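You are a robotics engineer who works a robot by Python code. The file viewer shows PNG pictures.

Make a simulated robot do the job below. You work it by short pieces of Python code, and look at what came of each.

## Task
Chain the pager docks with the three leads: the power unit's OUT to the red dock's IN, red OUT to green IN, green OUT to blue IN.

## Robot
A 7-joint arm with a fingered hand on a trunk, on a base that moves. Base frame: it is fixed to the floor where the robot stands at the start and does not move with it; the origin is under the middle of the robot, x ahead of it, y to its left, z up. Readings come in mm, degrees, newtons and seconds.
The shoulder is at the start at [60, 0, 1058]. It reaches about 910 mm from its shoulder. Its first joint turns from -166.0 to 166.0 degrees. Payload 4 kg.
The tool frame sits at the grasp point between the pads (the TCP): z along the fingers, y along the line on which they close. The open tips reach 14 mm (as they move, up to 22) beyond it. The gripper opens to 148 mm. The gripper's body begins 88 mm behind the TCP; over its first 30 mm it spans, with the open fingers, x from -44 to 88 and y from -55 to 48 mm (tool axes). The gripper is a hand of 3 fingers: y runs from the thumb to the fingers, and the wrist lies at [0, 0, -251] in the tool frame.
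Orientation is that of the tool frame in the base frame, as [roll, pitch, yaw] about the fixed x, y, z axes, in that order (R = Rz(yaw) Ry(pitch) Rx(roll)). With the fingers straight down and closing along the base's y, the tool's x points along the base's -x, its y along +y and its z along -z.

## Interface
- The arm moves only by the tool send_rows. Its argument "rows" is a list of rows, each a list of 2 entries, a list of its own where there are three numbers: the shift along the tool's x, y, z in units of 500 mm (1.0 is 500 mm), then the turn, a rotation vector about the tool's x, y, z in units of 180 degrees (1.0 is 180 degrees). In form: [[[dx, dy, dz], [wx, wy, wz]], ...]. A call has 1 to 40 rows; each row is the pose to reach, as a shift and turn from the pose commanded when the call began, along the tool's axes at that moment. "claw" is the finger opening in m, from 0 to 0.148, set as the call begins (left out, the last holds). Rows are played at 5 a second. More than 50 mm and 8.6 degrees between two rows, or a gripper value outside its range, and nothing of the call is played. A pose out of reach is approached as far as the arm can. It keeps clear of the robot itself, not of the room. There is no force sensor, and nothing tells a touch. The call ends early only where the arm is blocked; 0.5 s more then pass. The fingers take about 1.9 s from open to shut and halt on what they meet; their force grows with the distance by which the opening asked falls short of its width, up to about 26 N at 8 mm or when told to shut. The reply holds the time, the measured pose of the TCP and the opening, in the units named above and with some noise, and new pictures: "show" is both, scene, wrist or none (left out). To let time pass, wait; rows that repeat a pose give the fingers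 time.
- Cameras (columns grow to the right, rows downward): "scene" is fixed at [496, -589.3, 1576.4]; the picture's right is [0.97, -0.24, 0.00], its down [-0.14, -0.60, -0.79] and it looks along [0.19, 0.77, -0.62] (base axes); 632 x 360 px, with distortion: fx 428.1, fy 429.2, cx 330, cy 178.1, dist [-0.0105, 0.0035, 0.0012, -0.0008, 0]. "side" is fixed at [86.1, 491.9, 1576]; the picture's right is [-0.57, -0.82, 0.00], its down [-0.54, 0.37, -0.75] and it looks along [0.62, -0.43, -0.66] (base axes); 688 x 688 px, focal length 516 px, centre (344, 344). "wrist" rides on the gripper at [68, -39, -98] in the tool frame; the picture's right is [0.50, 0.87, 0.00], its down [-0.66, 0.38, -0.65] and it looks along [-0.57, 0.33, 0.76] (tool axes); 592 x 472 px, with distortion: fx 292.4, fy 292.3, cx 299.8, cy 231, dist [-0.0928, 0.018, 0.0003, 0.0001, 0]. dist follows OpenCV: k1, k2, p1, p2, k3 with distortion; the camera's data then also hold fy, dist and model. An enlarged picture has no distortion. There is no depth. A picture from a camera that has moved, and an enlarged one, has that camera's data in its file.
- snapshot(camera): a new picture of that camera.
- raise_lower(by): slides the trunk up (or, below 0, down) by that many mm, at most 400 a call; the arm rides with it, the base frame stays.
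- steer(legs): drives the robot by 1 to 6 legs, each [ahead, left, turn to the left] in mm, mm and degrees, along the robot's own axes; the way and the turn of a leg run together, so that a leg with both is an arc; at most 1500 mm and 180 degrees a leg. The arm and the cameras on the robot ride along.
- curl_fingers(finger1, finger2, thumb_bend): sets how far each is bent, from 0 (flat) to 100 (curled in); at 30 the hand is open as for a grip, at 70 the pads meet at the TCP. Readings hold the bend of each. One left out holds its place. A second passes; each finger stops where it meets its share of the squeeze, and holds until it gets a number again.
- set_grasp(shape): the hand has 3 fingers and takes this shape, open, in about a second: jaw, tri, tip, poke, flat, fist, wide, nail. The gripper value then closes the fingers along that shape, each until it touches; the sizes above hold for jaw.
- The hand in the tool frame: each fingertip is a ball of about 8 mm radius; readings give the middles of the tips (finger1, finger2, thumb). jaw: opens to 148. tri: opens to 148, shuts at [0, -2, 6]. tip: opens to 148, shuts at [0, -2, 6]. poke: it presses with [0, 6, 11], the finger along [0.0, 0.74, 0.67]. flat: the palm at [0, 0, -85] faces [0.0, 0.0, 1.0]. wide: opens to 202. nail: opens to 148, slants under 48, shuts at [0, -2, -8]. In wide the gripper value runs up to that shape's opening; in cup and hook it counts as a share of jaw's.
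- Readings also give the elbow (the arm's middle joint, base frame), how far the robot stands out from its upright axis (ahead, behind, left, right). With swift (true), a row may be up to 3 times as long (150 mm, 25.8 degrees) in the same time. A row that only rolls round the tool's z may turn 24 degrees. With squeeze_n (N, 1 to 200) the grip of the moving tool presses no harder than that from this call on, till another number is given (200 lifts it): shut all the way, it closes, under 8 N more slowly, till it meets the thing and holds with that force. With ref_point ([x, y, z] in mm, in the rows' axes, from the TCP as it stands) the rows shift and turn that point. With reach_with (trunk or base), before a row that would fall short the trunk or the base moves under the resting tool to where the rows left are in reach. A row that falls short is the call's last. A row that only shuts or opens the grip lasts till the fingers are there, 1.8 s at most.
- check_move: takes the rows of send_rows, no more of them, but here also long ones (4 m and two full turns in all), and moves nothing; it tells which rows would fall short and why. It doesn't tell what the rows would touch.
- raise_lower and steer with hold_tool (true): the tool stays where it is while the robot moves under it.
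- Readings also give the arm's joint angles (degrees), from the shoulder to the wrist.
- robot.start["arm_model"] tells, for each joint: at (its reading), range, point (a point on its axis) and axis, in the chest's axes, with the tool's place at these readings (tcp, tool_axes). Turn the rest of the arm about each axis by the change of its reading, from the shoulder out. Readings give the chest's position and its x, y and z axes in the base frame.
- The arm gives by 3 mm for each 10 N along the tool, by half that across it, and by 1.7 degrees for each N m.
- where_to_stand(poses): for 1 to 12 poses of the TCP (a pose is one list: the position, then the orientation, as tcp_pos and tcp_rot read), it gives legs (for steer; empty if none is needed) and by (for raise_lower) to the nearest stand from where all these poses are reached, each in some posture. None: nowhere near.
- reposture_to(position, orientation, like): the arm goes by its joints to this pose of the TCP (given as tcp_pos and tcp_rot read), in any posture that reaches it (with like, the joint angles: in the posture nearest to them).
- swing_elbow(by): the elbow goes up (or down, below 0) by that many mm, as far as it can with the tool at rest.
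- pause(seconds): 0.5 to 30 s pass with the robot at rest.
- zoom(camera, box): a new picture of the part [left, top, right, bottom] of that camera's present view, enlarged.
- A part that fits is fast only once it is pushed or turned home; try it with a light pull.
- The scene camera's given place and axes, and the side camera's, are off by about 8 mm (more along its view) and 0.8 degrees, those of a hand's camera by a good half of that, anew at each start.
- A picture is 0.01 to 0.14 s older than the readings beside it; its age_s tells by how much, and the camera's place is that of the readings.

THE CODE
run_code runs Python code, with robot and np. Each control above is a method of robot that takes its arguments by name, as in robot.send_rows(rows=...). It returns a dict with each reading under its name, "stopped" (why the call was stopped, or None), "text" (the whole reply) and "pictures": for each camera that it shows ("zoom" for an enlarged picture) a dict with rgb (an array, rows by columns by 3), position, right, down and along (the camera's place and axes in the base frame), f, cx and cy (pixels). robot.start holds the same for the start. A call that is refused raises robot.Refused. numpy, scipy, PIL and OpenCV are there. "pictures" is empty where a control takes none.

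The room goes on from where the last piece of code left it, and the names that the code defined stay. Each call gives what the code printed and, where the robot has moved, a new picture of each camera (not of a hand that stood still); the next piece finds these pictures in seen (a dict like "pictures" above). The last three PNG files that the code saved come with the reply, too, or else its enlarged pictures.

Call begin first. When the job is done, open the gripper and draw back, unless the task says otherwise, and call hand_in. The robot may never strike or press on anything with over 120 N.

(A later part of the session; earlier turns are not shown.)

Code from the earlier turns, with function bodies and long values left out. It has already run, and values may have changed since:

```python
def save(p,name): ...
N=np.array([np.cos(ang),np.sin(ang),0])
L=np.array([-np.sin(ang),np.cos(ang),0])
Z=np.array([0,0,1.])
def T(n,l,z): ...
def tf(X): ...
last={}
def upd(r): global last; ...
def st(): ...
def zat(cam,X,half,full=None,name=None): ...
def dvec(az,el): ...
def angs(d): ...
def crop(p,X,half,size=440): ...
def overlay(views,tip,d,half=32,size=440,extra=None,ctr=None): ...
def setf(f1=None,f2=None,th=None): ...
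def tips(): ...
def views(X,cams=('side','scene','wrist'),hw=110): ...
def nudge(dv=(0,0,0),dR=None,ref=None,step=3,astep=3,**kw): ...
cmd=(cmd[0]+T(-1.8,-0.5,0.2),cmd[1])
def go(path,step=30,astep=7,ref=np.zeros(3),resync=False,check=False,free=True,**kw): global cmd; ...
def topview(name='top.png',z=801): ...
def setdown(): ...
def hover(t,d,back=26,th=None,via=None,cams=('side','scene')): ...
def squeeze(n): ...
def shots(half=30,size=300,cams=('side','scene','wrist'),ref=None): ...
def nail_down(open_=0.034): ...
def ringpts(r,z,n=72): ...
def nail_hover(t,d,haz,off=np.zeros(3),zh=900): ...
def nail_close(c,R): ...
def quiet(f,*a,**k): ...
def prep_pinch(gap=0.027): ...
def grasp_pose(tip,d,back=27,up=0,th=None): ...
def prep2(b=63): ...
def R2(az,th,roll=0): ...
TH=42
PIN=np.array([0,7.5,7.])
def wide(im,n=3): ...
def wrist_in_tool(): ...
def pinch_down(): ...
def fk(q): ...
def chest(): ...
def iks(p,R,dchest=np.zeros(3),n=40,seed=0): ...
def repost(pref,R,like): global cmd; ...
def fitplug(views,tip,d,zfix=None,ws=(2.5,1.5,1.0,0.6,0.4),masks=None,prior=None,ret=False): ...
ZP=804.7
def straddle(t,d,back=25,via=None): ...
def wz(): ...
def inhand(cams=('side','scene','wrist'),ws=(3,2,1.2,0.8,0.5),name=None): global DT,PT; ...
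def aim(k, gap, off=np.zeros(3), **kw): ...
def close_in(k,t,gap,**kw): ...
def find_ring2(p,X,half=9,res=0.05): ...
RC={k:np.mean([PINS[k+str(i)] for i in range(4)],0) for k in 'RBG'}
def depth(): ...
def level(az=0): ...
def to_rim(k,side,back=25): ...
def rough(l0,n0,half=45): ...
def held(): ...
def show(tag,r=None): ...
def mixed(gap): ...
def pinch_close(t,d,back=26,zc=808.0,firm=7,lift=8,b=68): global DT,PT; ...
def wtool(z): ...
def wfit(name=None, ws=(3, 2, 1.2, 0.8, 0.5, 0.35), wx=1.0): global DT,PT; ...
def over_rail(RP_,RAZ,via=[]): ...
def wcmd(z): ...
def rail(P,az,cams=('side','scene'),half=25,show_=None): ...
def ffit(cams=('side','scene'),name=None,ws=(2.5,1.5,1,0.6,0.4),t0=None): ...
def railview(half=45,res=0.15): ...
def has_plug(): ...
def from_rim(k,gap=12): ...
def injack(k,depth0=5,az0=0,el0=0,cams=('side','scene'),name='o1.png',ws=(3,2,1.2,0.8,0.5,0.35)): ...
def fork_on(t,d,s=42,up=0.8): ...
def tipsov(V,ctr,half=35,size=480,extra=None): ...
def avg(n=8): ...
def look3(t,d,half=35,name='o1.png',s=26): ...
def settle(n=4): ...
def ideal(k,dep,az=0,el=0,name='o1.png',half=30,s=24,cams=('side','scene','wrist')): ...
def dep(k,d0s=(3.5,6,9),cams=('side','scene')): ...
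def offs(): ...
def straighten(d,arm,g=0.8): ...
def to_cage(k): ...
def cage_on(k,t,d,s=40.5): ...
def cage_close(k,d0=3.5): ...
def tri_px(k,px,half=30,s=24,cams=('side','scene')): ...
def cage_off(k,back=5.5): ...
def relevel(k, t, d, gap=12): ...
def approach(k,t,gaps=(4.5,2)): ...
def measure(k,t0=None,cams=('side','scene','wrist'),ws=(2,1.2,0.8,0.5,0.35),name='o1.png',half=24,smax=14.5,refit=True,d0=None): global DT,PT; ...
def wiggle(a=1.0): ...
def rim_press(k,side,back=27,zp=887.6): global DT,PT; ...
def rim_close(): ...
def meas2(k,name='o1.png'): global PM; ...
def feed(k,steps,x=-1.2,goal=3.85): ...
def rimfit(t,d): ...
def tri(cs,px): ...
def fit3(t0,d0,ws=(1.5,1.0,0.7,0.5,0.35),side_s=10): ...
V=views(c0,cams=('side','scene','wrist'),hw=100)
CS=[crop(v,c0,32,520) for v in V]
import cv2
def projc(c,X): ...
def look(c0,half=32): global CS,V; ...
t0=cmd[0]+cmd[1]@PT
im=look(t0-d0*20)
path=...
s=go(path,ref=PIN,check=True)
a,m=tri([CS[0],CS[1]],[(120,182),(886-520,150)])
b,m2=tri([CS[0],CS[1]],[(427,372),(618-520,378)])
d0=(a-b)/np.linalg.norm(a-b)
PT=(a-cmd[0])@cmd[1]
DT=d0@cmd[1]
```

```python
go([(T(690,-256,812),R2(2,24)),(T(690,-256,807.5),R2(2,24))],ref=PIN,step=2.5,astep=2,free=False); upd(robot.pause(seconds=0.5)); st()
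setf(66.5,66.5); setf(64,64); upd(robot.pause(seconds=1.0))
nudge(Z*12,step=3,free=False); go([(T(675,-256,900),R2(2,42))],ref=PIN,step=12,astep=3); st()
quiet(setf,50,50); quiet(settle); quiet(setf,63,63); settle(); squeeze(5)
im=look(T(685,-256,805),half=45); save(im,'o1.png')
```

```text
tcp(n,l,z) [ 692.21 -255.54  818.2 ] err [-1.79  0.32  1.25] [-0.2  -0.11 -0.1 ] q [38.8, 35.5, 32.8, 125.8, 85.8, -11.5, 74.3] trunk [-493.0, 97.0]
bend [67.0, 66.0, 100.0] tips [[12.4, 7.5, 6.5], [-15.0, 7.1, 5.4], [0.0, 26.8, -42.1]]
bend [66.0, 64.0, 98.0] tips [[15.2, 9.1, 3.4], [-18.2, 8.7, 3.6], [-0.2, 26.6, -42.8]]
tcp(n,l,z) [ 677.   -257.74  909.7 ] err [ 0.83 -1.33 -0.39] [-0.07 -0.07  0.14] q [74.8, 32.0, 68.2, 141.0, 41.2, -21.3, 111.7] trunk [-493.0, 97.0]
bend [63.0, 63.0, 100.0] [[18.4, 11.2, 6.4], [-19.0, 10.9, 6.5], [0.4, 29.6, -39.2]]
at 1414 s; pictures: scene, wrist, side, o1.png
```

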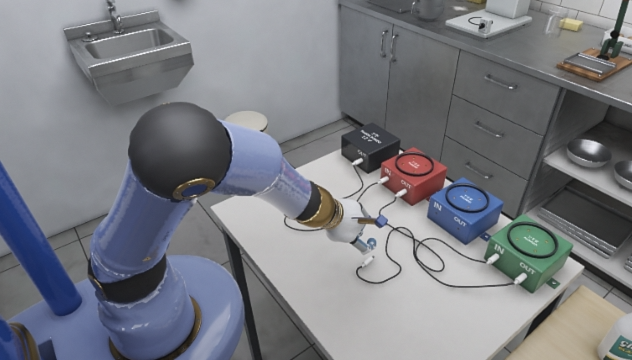

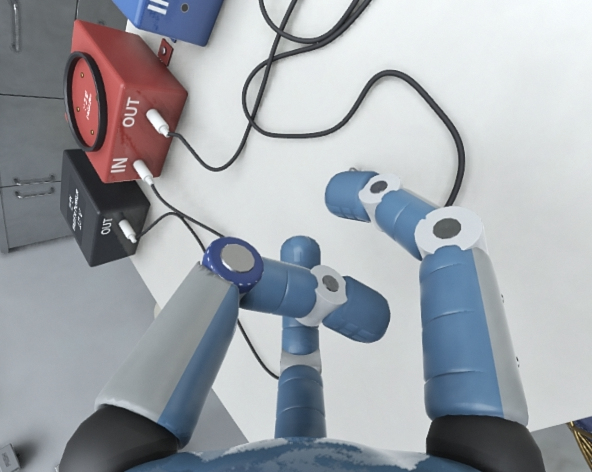

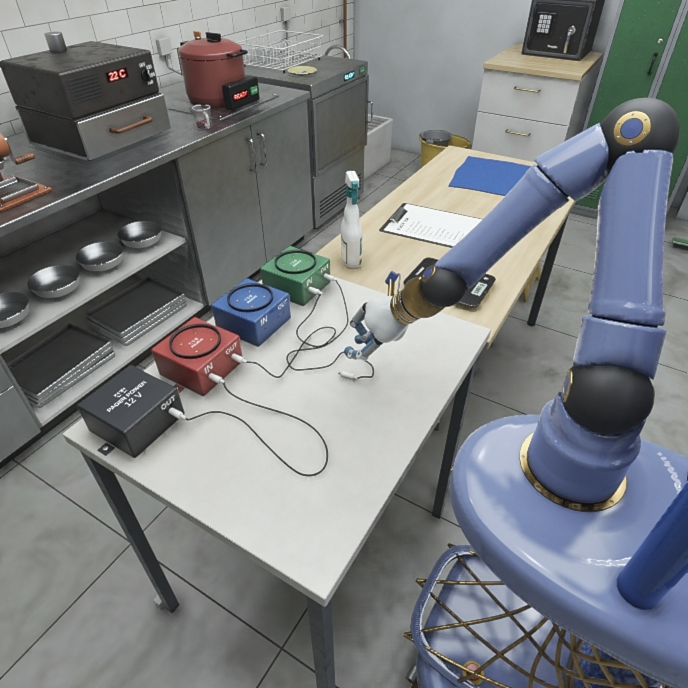

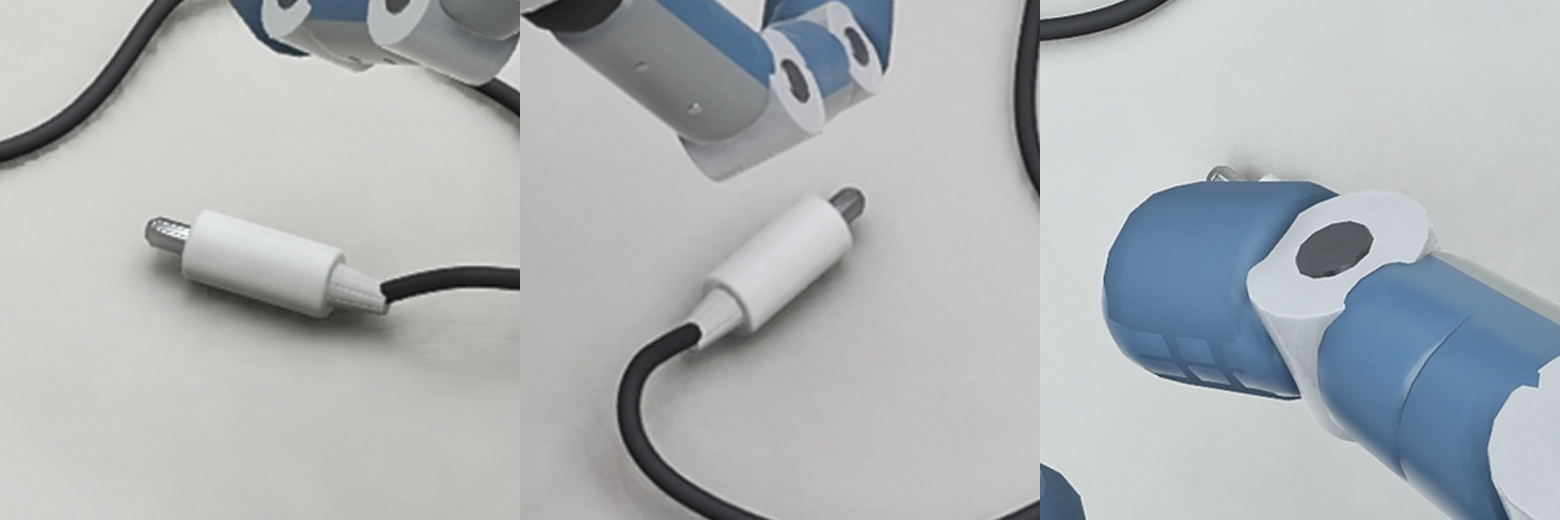

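```python
a,m=tri([CS[0],CS[1]],[(146,230),(859-520,193)]); b,m2=tri([CS[0],CS[1]],[(386,300),(695-520,333)])
print(tf(a),m,tf(b),m2,np.linalg.norm(a-b))
d0=(a-b)/np.linalg.norm(a-b); print(angs(d0))
t,d=fitplug(V[:2],a,d0,ws=(1.5,1,0.6,0.4)); print(tf(t),angs(d),tf(t-d*26))
save(overlay(V[:2],t,d,half=30),'o1.png')
topview(name='o2.png')
```

```text
[ 706.25 -252.71  804.53] [0.1, 0.1] [ 662.23 -259.27  804.65] [0.63, 0.63] 44.50554535100161
(np.float64(8.478717353779187), np.float64(-0.16511729568249414))
[ 706.   -253.11  804.52] (np.float64(7.823162668806754), np.float64(0.48695224046090657)) [ 680.24 -256.65  804.3 ]
at 1414 s; pictures: o1.png, o2.png
```

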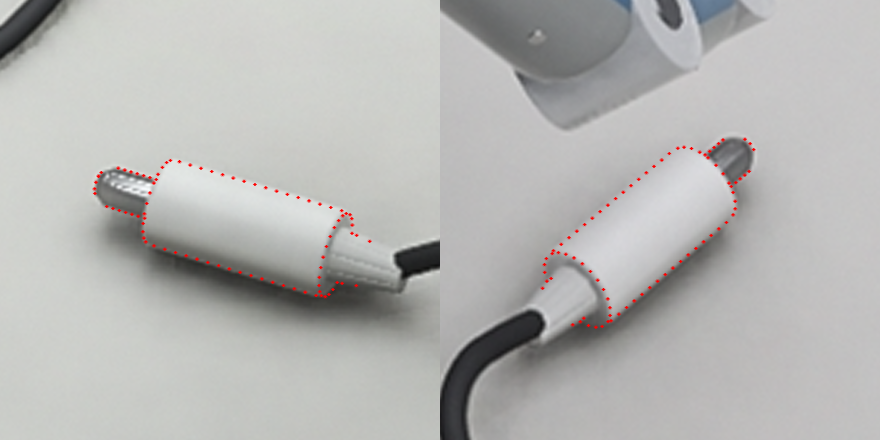

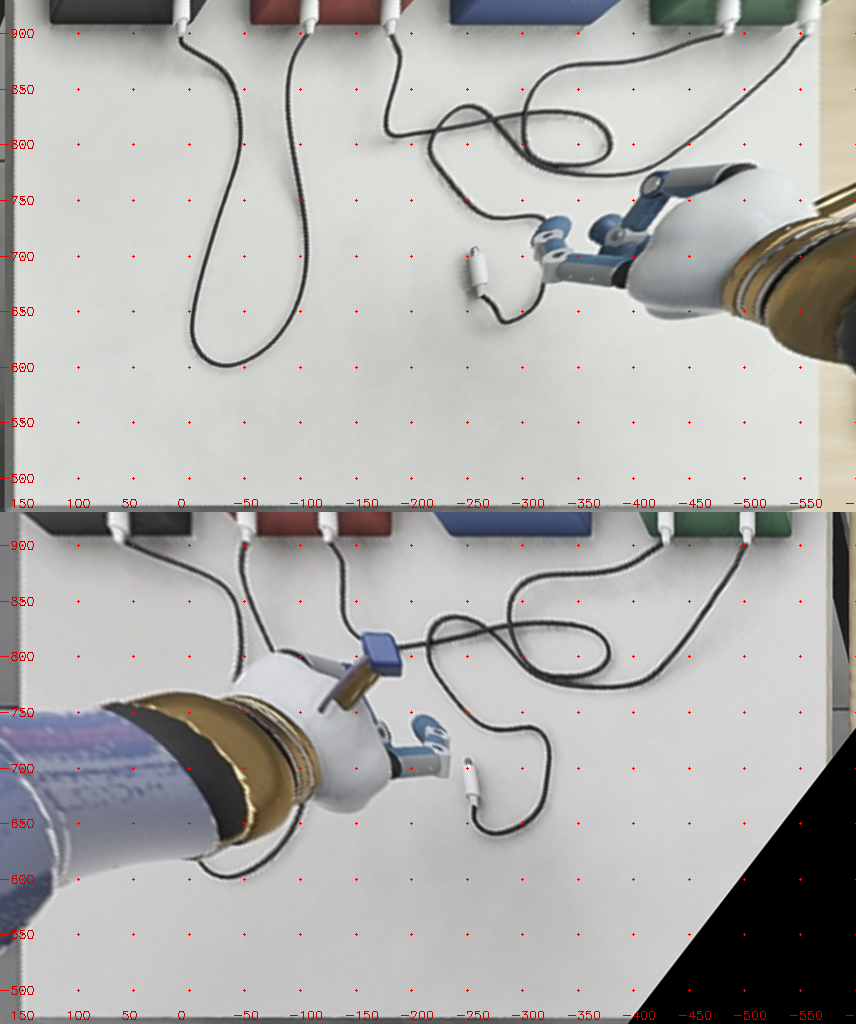

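```python
t[2]=ZP; d=dvec(angs(d)[0],0)
t2,d2,im2=straddle(t,d,back=26)
save(im2,'o1.png')
if np.linalg.norm(t2-t)<3.5:
    pinch_close((t+t2)/2,(d+d2)/np.linalg.norm(d+d2),back=25.5,zc=807.6); st()
```

```text
tcp(n,l,z) [ 681.66 -256.86  829.7 ] err [ 0.39 -0.27 -0.17] [-0.14 -0.02  0.12] q [69.8, 51.8, 58.7, 139.0, 27.1, -30.6, 105.9] trunk [-493.0, 97.0]
plug [ 708.17 -252.22  804.7 ] [7.4 0. ]
commanded frame [ 707.89 -252.03  804.7 ]
tcp(n,l,z) [ 681.75 -255.92  819.8 ] err [-0.8  -0.09  1.98] [-0.2  -0.03 -0.11] q [68.8, 54.2, 57.6, 138.6, 26.0, -32.7, 105.9] trunk [-493.0, 97.0]
bend [66.0, 67.0, 100.0] tips [[13.8, 8.6, 4.8], [-12.5, 8.8, 5.5], [-0.2, 29.2, -38.4]]
bend [66.0, 67.0, 100.0] tips [[13.2, 7.0, 6.6], [-10.6, 5.7, 7.7], [0.6, 28.2, -38.2]]
[ 681.1  -255.07  807.78]
bend [68.0, 67.0, 100.0] tips [[11.2, 5.3, 6.5], [-11.1, 5.4, 6.3], [0.4, 26.9, -39.8]]
wrist fit: in tool [ -1.62 -14.48  28.74] [-0.06 -0.75  0.66] az,el [11.   0.5]
pinch 29.7 mm behind the tip, 3.6 mm above the axis; tips apart 22.3
tcp(n,l,z) [ 682.83 -255.96  825.9 ] err [ 0.27 -0.13  0.08] [-0.2  -0.03 -0.11] q [69.0, 52.7, 58.3, 138.7, 27.0, -31.7, 106.0] trunk [-493.0, 97.0]
at 1424 s; pictures: scene, wrist, side, o1.png, o3.png
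```

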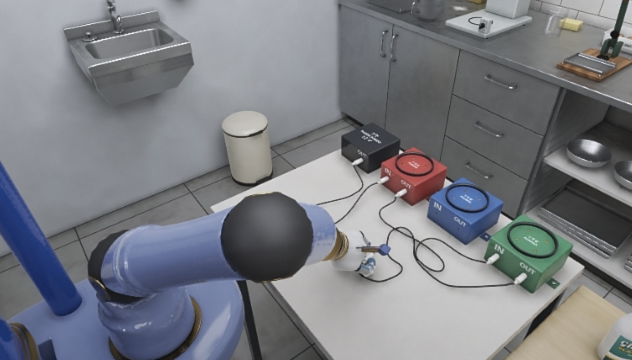

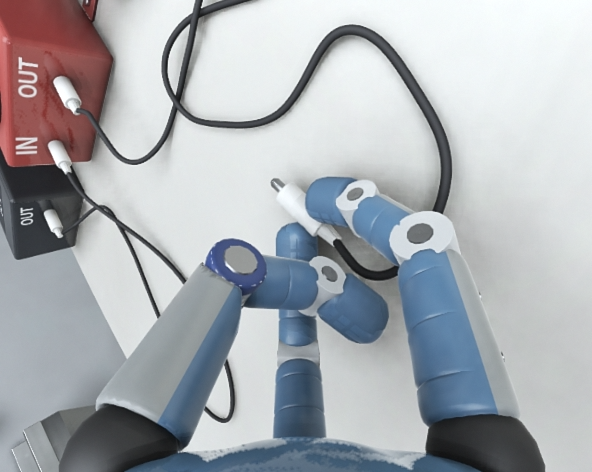

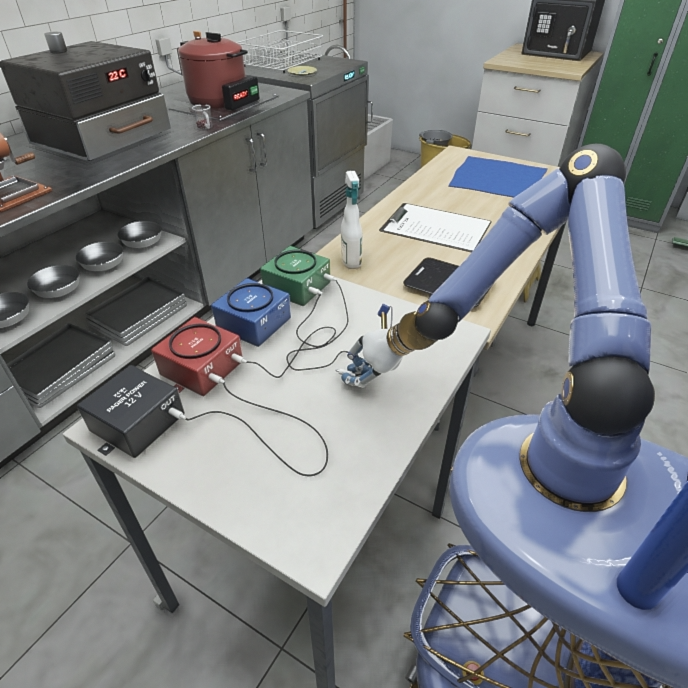

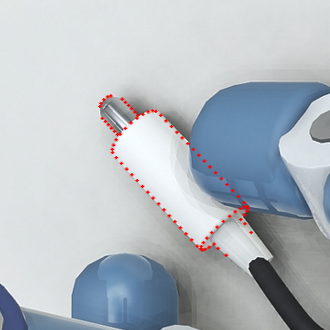

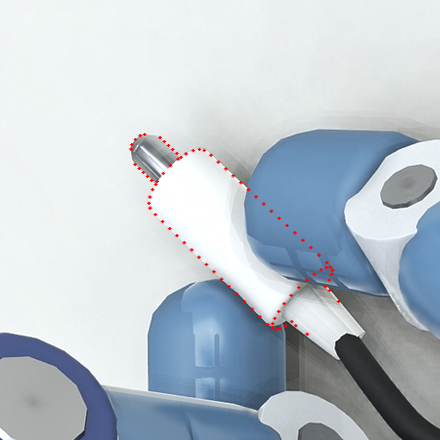

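```python
phi=28.; hr=dvec(phi,0); nr=dvec(phi+90,0)
P0=RC['B']*[1,1,0]+nr*49.8    # where the plug's axis should touch the rim's middle line
Rr=R2(phi-3,TH)
path=[(T(720,-254,830),R2(8,TH)),(T(810,-262,872),R2(14,TH)),(T(885,-272,906),R2(21,TH)),(P0+hr*14+Z*906,Rr),(P0+hr*1.0+Z*897,Rr)]
s=go(path,ref=PIN,check=True); print(s)
if 'every row' in s:
    go(path,ref=PIN,step=7,astep=2.5); upd(robot.pause(seconds=0.5)); st(); print(last['bend'],last['fingertips'])
    a=wfit(); depth()
    t0=cmd[0]+cmd[1]@PT; d0=cmd[1]@DT; print(tf(t0),angs(d0))
    im=look(P0+Z*892+hr*5); save(im,'o1.png'); save(overlay(V,t0,d0,half=30),'o2.png')
```

```text
every row is in reach
fingertips at the last pose, as now bent (base frame): [[979.0, 148.0, 899.0], [961.0, 163.0, 899.0], [940.0, 119.0, 919.0]]
tcp(n,l,z) [ 949.61 -253.45  906.3 ] err [ 0.02  0.01 -0.67] [ 0.03  0.09 -0.07] q [19.1, 52.7, 11.0, 69.9, 36.6, 29.5, 112.0] trunk [-493.0, 97.0]
[67.0, 67.0, 100.0] [[11.2, 5.3, 6.5], [-12.1, 5.7, 5.9], [0.4, 26.9, -39.8]]
wrist fit: in tool [ -0.76 -12.38  29.59] [-0.05 -0.72  0.7 ] az,el [27.8 -2.3]
pinch 29.1 mm behind the tip, 4.3 mm above the axis; tips apart 23.3
[ 975.54 -240.53  893.24] (np.float64(27.82018811160446), np.float64(-2.231788987154906))
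at 1435 s; pictures: scene, wrist, side, o1.png, o2.png
```

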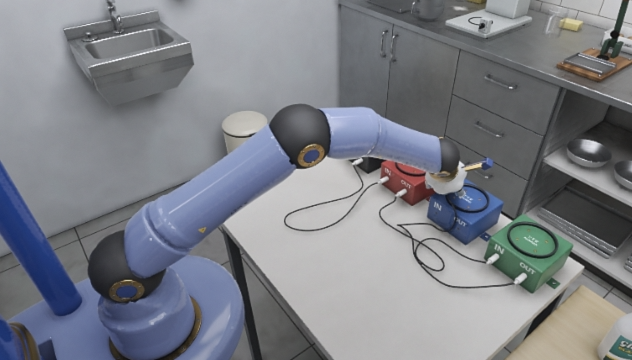

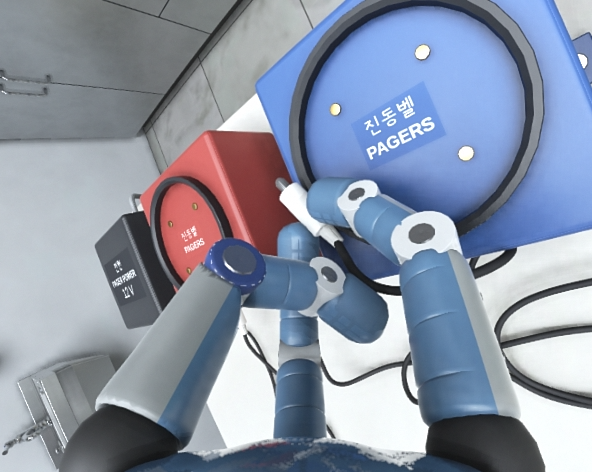

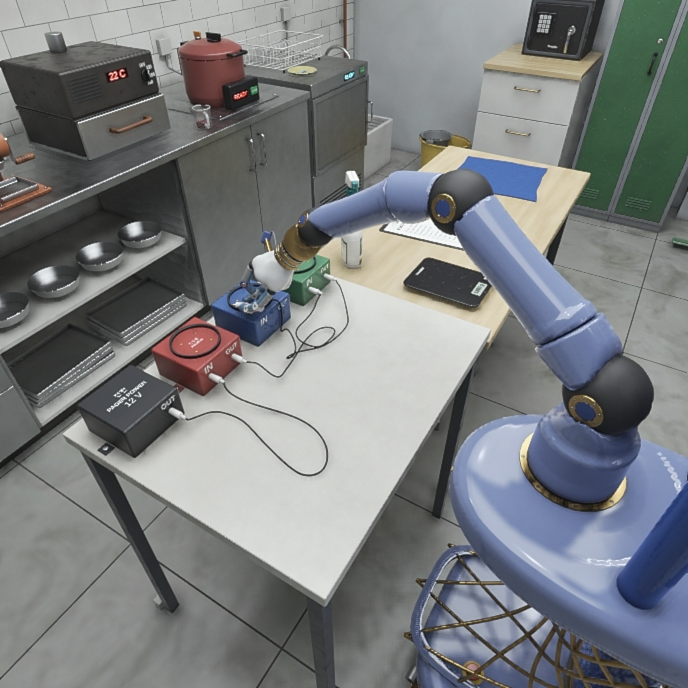

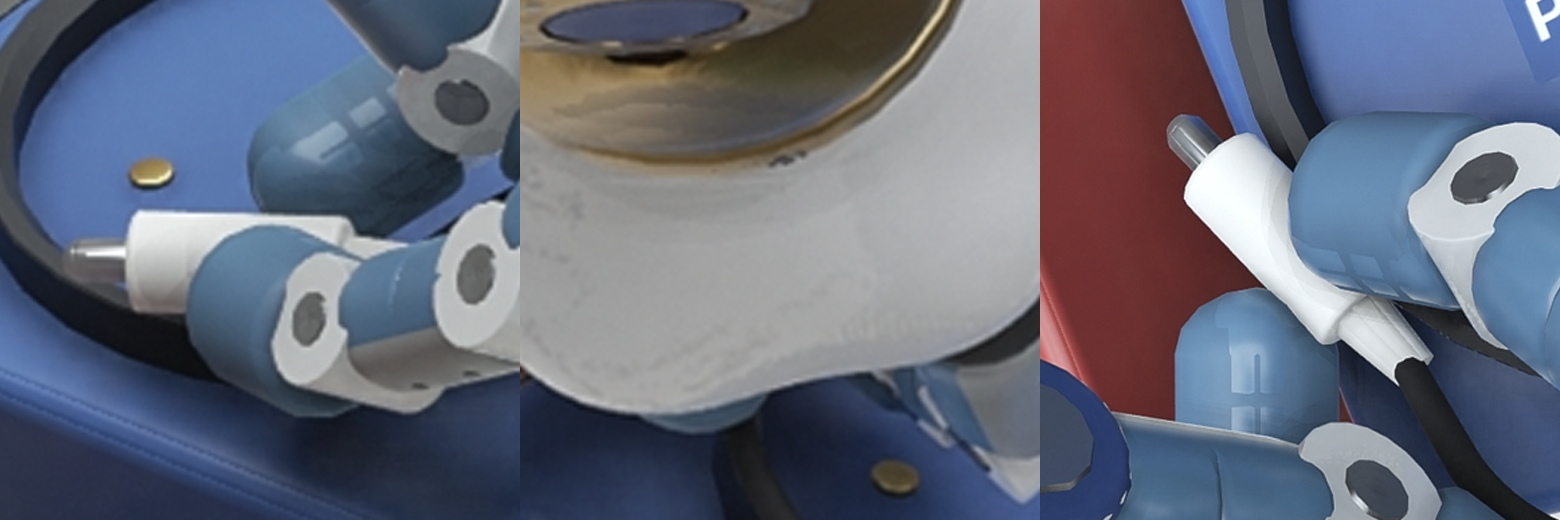

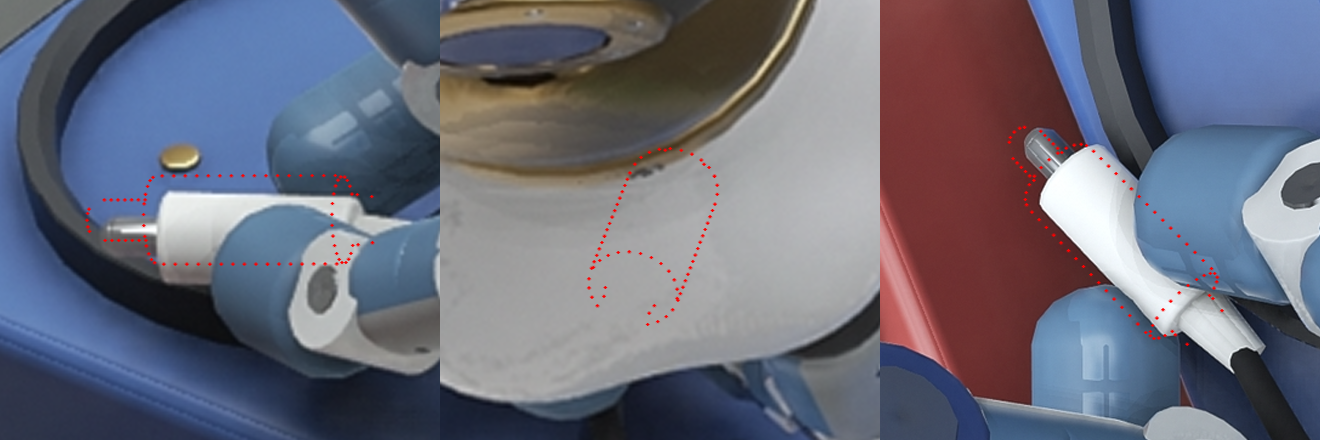

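```python
a_=np.linspace(0,2*np.pi,160)[:,None]
def drawring(CS,rs=(47.5,52.7)):
    ims=[]
    for c in CS:
        im=c['rgb'].copy()
        for r_ in rs:
            for u,v in projc(c,RC['B']*[1,1,0]+Z*881.5+r_*(N*np.cos(a_)+L*np.sin(a_))): cv2.circle(im,(int(round(u)),int(round(v))),1,(0,255,0),-1)
        ims.append(im)
    return np.hstack(ims)
c0=P0+Z*890+hr*15
V=views(c0,cams=('side','wrist'),hw=130); CS=[crop(v,c0,45,700) for v in V]
save(drawring(CS),'o1.png')
t,d=fitplug(V,t0-hr*1.5-Z*2.5,d0,ws=(3,2,1.2,0.8,0.5,0.35),masks=[lambda P,K:((P[0]-P)@d0<18),None])
print(tf(t),angs(d)); 
for s in (10,20,28,34.5): x=t-d*s; print(s,tf(x),'radius %.1f'%np.linalg.norm((x-RC['B'])[:2]))
save(overlay(V,t,d,half=30),'o2.png')
```

```text
[ 974.04 -240.14  888.99] (np.float64(31.568329491759037), np.float64(-8.150934967672175))
10 [ 965.6  -245.32  890.4 ] radius 53.3
20 [ 957.17 -250.51  891.82] radius 49.8
28 [ 950.42 -254.65  892.96] radius 48.4
34.5 [ 944.94 -258.02  893.88] radius 48.1
at 1435 s; pictures: o1.png, o2.png
```

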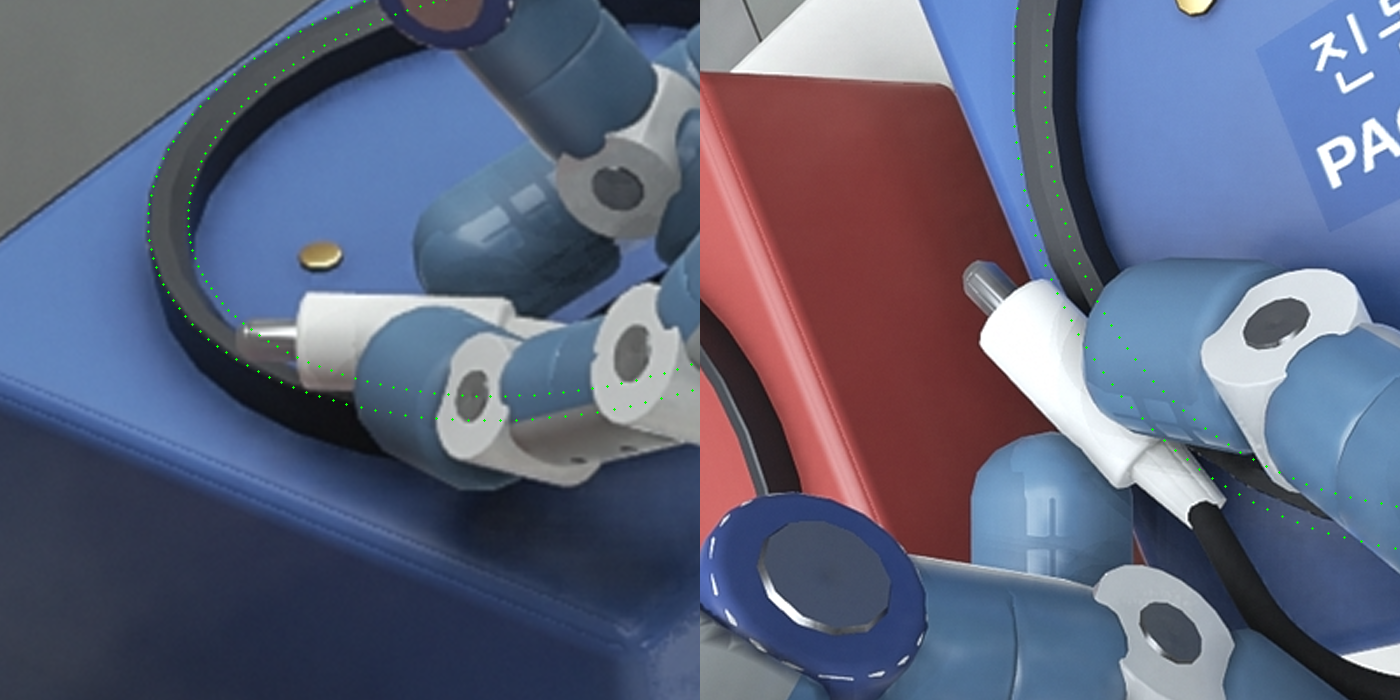

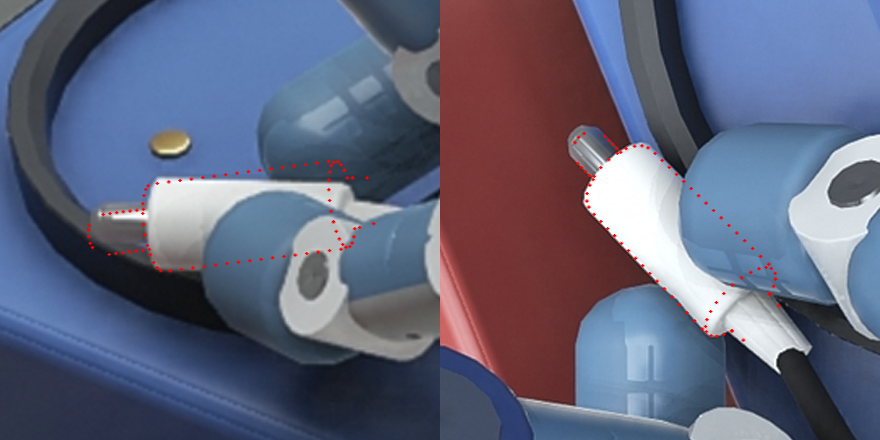

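```python
cw=dict(CS[1]); cw['cx']+=11; cw['cy']-=7
a,m=tri([CS[0],cw],[(238,341),(270,266)]); b,m2=tri([CS[0],cw],[(512,344),(446,461)])
print(tf(a),m,tf(b),m2,np.linalg.norm(a-b))
d0=(a-b)/np.linalg.norm(a-b); print(angs(d0))
for s in (10,20,28,34.5): x=a-d0*s; print(s,tf(x),'radius %.1f'%np.linalg.norm((x-RC['B'])[:2]))
print([tf(cmd[0]+cmd[1]@np.array(x)) for x in last['fingertips'][:2]])
save(drawring([cw]),'o1.png')
```

```text
[ 974.55 -240.05  891.53] [0.97, 0.97] [ 942.29 -255.66  893.12] [1.14, 1.14] 35.8778075070535
(np.float64(25.815957118792188), np.float64(-2.527000270140534))
10 [ 965.56 -244.4   891.98] radius 54.2
20 [ 956.57 -248.75  892.42] radius 51.7
28 [ 949.37 -252.23  892.77] radius 51.0
34.5 [ 943.53 -255.06  893.06] radius 51.4
[array([ 954.68, -263.44,  898.58]), array([ 944.21, -242.62,  898.77])]
at 1435 s; pictures: o1.png
```

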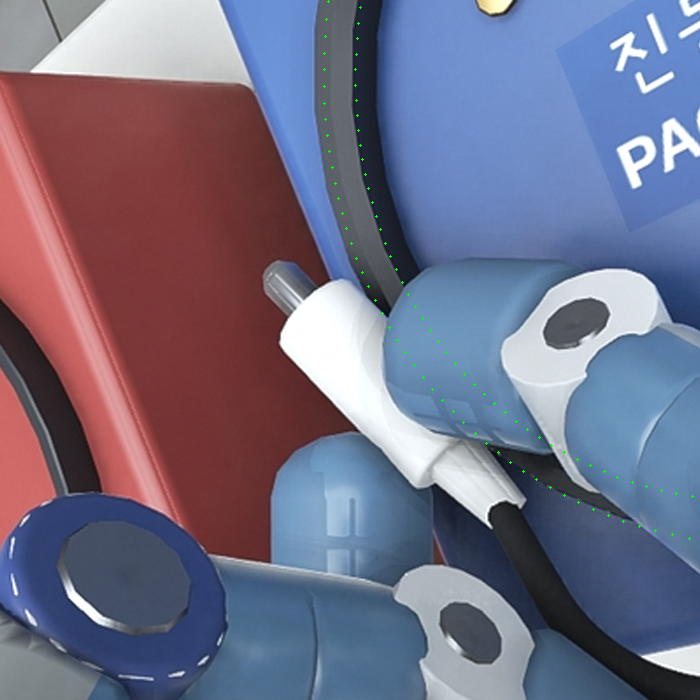

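```python
nudge(Z*(888.6-(cmd[0]+cmd[1]@PIN)[2])-nr*0.3,step=1.5,free=False); upd(robot.pause(seconds=0.5)); st(); print(last['bend'],last['fingertips'])
PT=PT+np.array([0,-1.2,-1.4]); DT=dvec(angs(cmd[1]@DT)[0],-1)@cmd[1]; quiet(wfit)
setf(66.3,66.3); st(); PT=PT+np.array([0,-0.7,-1.0]); a=wfit(); depth()
print([tf(cmd[0]+cmd[1]@np.array(x)) for x in last['fingertips'][:2]])
im=look(P0+Z*888+hr*5); save(im,'o1.png'); save(a,'o2.png')
```

```text
tcp(n,l,z) [ 949.05 -253.97  900.9 ] err [-0.68 -0.24  2.08] [ 0.03 -0.13 -0.27] q [19.4, 53.3, 11.4, 70.0, 36.8, 28.8, 111.2] trunk [-493.0, 97.0]
[68.0, 67.0, 100.0] [[11.1, 4.8, 6.8], [-11.6, 5.5, 6.0], [0.3, 26.6, -41.5]]
bend [66.0, 66.0, 100.0] tips [[12.7, 6.2, 6.9], [-12.8, 6.5, 5.3], [-0.1, 27.3, -38.9]]
tcp(n,l,z) [ 948.36 -254.54  898.6 ] err [-1.37 -0.81 -0.22] [-0.06  0.05  0.03] q [19.4, 53.5, 11.4, 69.9, 36.8, 28.8, 111.1] trunk [-493.0, 97.0]
wrist fit: in tool [  2.84 -14.97  26.1 ] [ 0.09 -0.72  0.69] az,el [20.  -1.8]
pinch 29.4 mm behind the tip, -0.3 mm above the axis; tips apart 25.5
[array([ 955.09, -265.24,  889.54]), array([ 943.15, -242.67,  890.54])]
at 1438 s; pictures: scene, wrist, side, o1.png, o2.png
```

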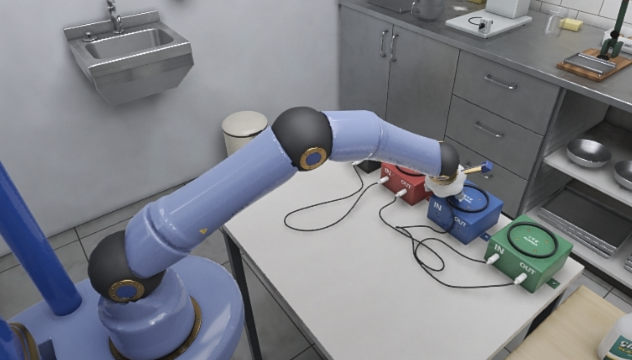

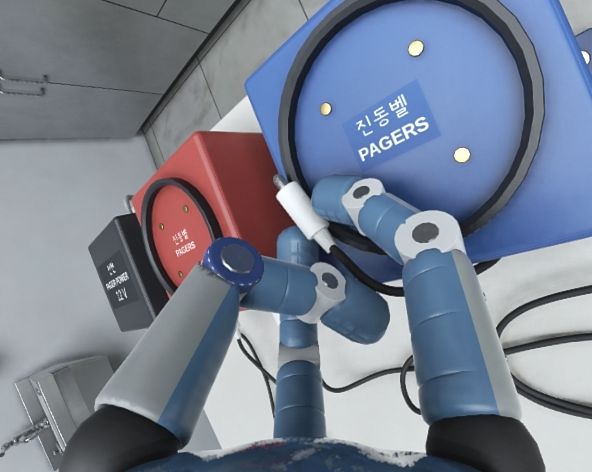

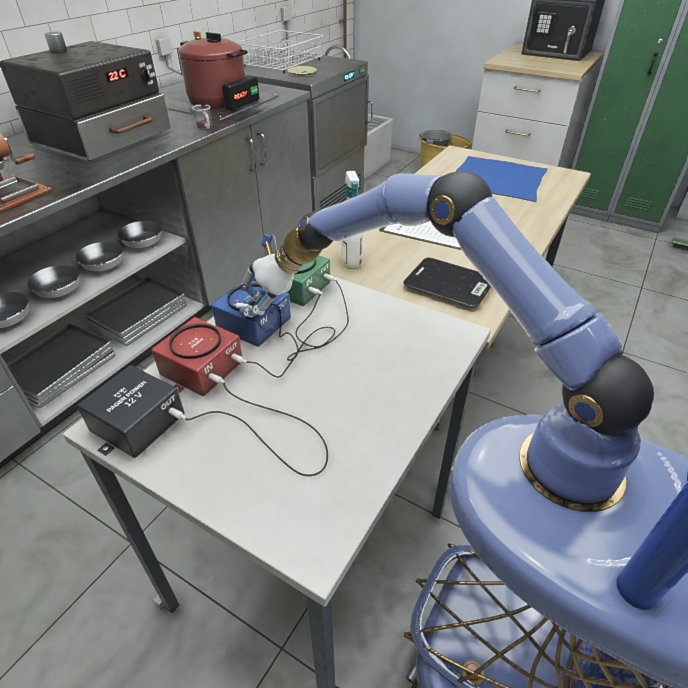

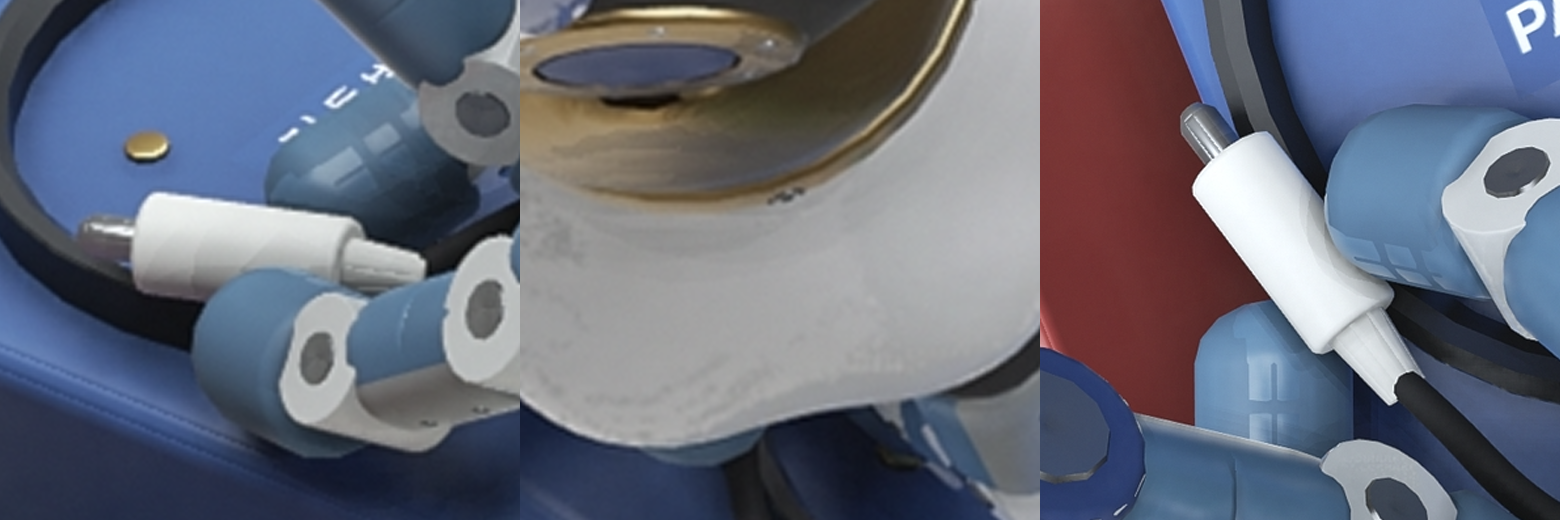

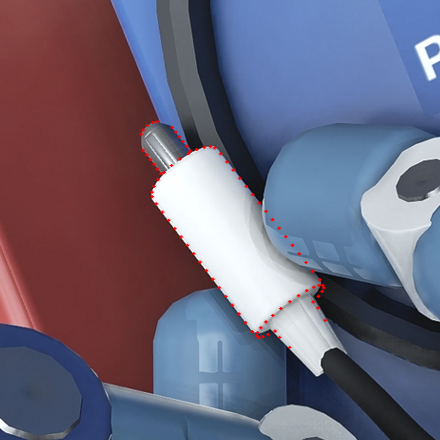

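```python
nudge(Z*0.6+hr*0.8,step=1,free=False); upd(robot.pause(seconds=0.5))
setf(67,67); quiet(wfit); depth(); setf(67.6,67.6); quiet(wfit); depth()
s_,o_=offs()
if -1.5<o_<2.2:
    squeeze(30); setf(68.3,68.3); quiet(wfit); depth()
    nudge(Z*7,step=2.5,free=False); upd(robot.pause(seconds=0.5)); st(); print(last['bend'],last['fingertips'])
a=wfit(name='o2.png'); depth()
im=look(P0+Z*892+hr*5); save(im,'o1.png')
```

```text
bend [67.0, 66.0, 100.0] tips [[12.3, 6.6, 6.0], [-11.5, 6.6, 6.4], [-0.1, 27.3, -38.9]]
pinch 28.8 mm behind the tip, -1.7 mm above the axis; tips apart 23.8
bend [67.0, 66.0, 100.0] tips [[12.3, 6.6, 6.0], [-13.6, 7.4, 6.3], [0.3, 28.3, -40.0]]
pinch 28.9 mm behind the tip, -1.9 mm above the axis; tips apart 25.9
wrist fit: in tool [  0.74 -13.64  26.43] [ 0.01 -0.67  0.75] az,el [24.2 -6.4]
pinch 28.9 mm behind the tip, -1.9 mm above the axis; tips apart 25.9
at 1442 s; pictures: scene, wrist, side, o2.png, o1.png
```

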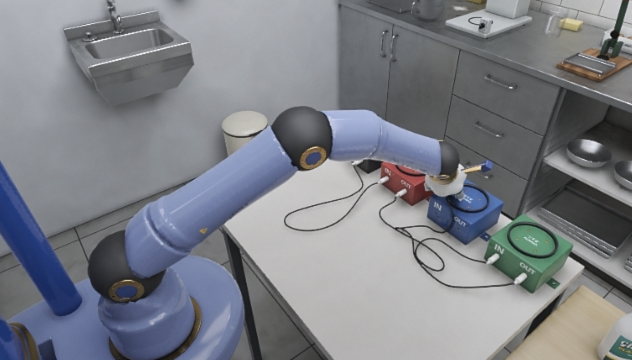

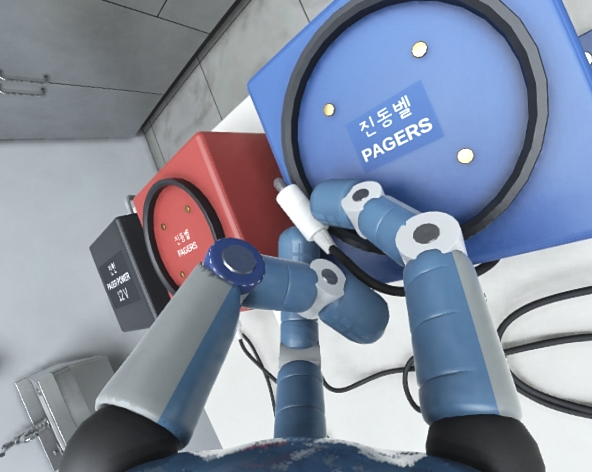

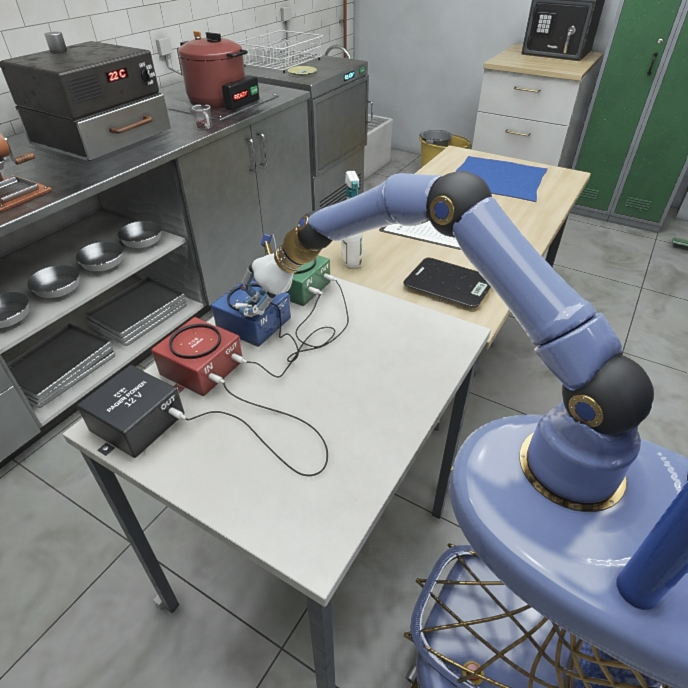

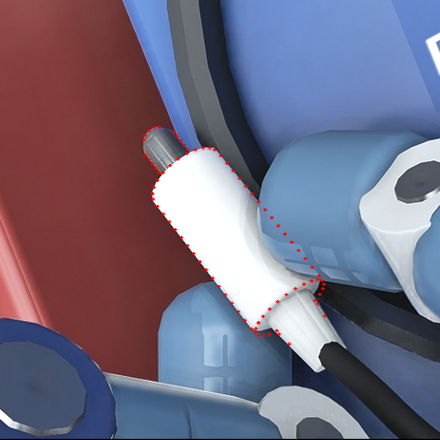

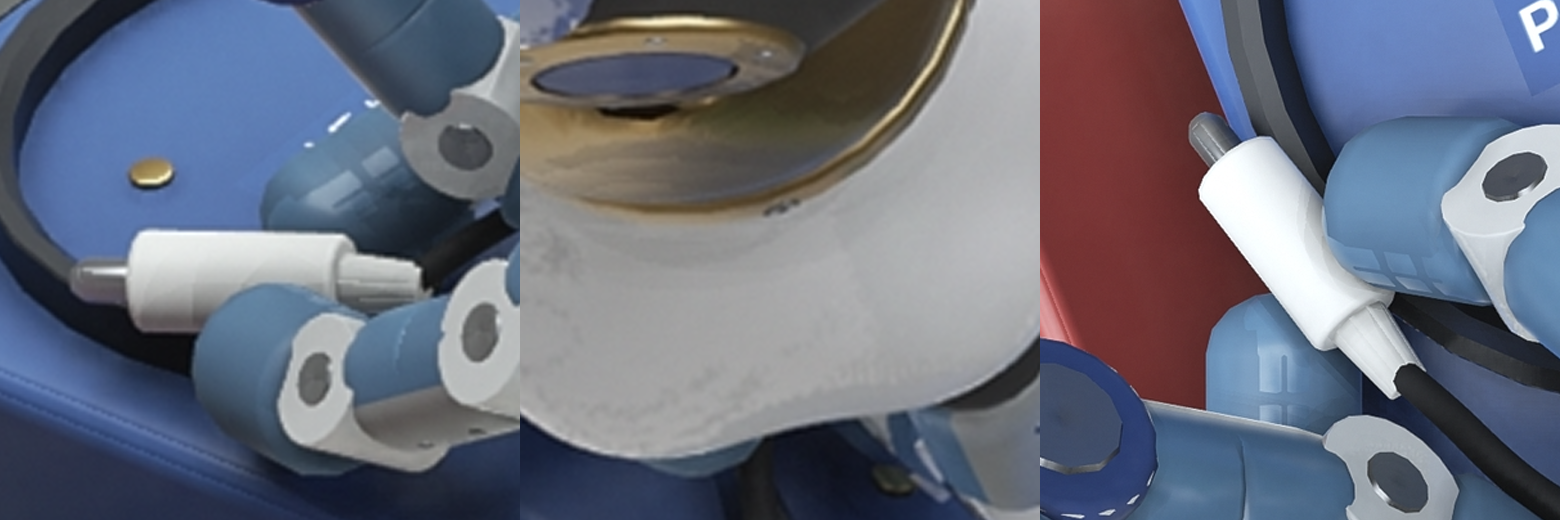

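```python
setf(66.0,66.0); upd(robot.pause(seconds=0.5))
PT=np.array([2.0,-14.9,26.1]); DT=np.array([0.06,-0.72,0.69]); DT/=np.linalg.norm(DT); quiet(wfit); depth()
nudge(Z*1.3,step=1,free=False); upd(robot.pause(seconds=0.5)); st(); a=wfit(); depth()
setf(67,67); quiet(wfit); depth(); setf(67.6,67.6); b=wfit(); depth()
save(np.hstack([a,b]),'o2.png')
im=look(P0+Z*892+hr*5); save(im,'o1.png')
```

```text
bend [66.0, 66.0, 100.0] tips [[13.4, 8.4, 5.4], [-14.2, 8.3, 6.6], [-0.4, 29.2, -39.1]]
pinch 29.8 mm behind the tip, -1.1 mm above the axis; tips apart 27.6
tcp(n,l,z) [ 950.19 -253.38  900.3 ] err [-0.24 -0.03 -0.42] [-0.06  0.05  0.03] q [19.1, 53.4, 11.1, 69.6, 36.7, 29.1, 111.6] trunk [-493.0, 97.0]
wrist fit: in tool [  2.06 -12.18  27.3 ] [ 0.04 -0.67  0.74] az,el [22.6 -6.3]
pinch 29.6 mm behind the tip, -1.1 mm above the axis; tips apart 27.6
bend [67.0, 67.0, 100.0] tips [[12.7, 5.6, 5.9], [-11.9, 7.1, 5.9], [-0.2, 27.9, -38.9]]
pinch 29.4 mm behind the tip, -1.1 mm above the axis; tips apart 24.6
bend [67.0, 66.0, 100.0] tips [[12.0, 7.7, 6.7], [-13.2, 7.0, 6.1], [0.2, 26.8, -40.7]]
wrist fit: in tool [  1.49 -12.95  27.51] [ 0.05 -0.65  0.76] az,el [22.2 -7.3]
pinch 29.3 mm behind the tip, -1.6 mm above the axis; tips apart 25.2
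at 1447 s; pictures: scene, wrist, side, o2.png, o1.png
```

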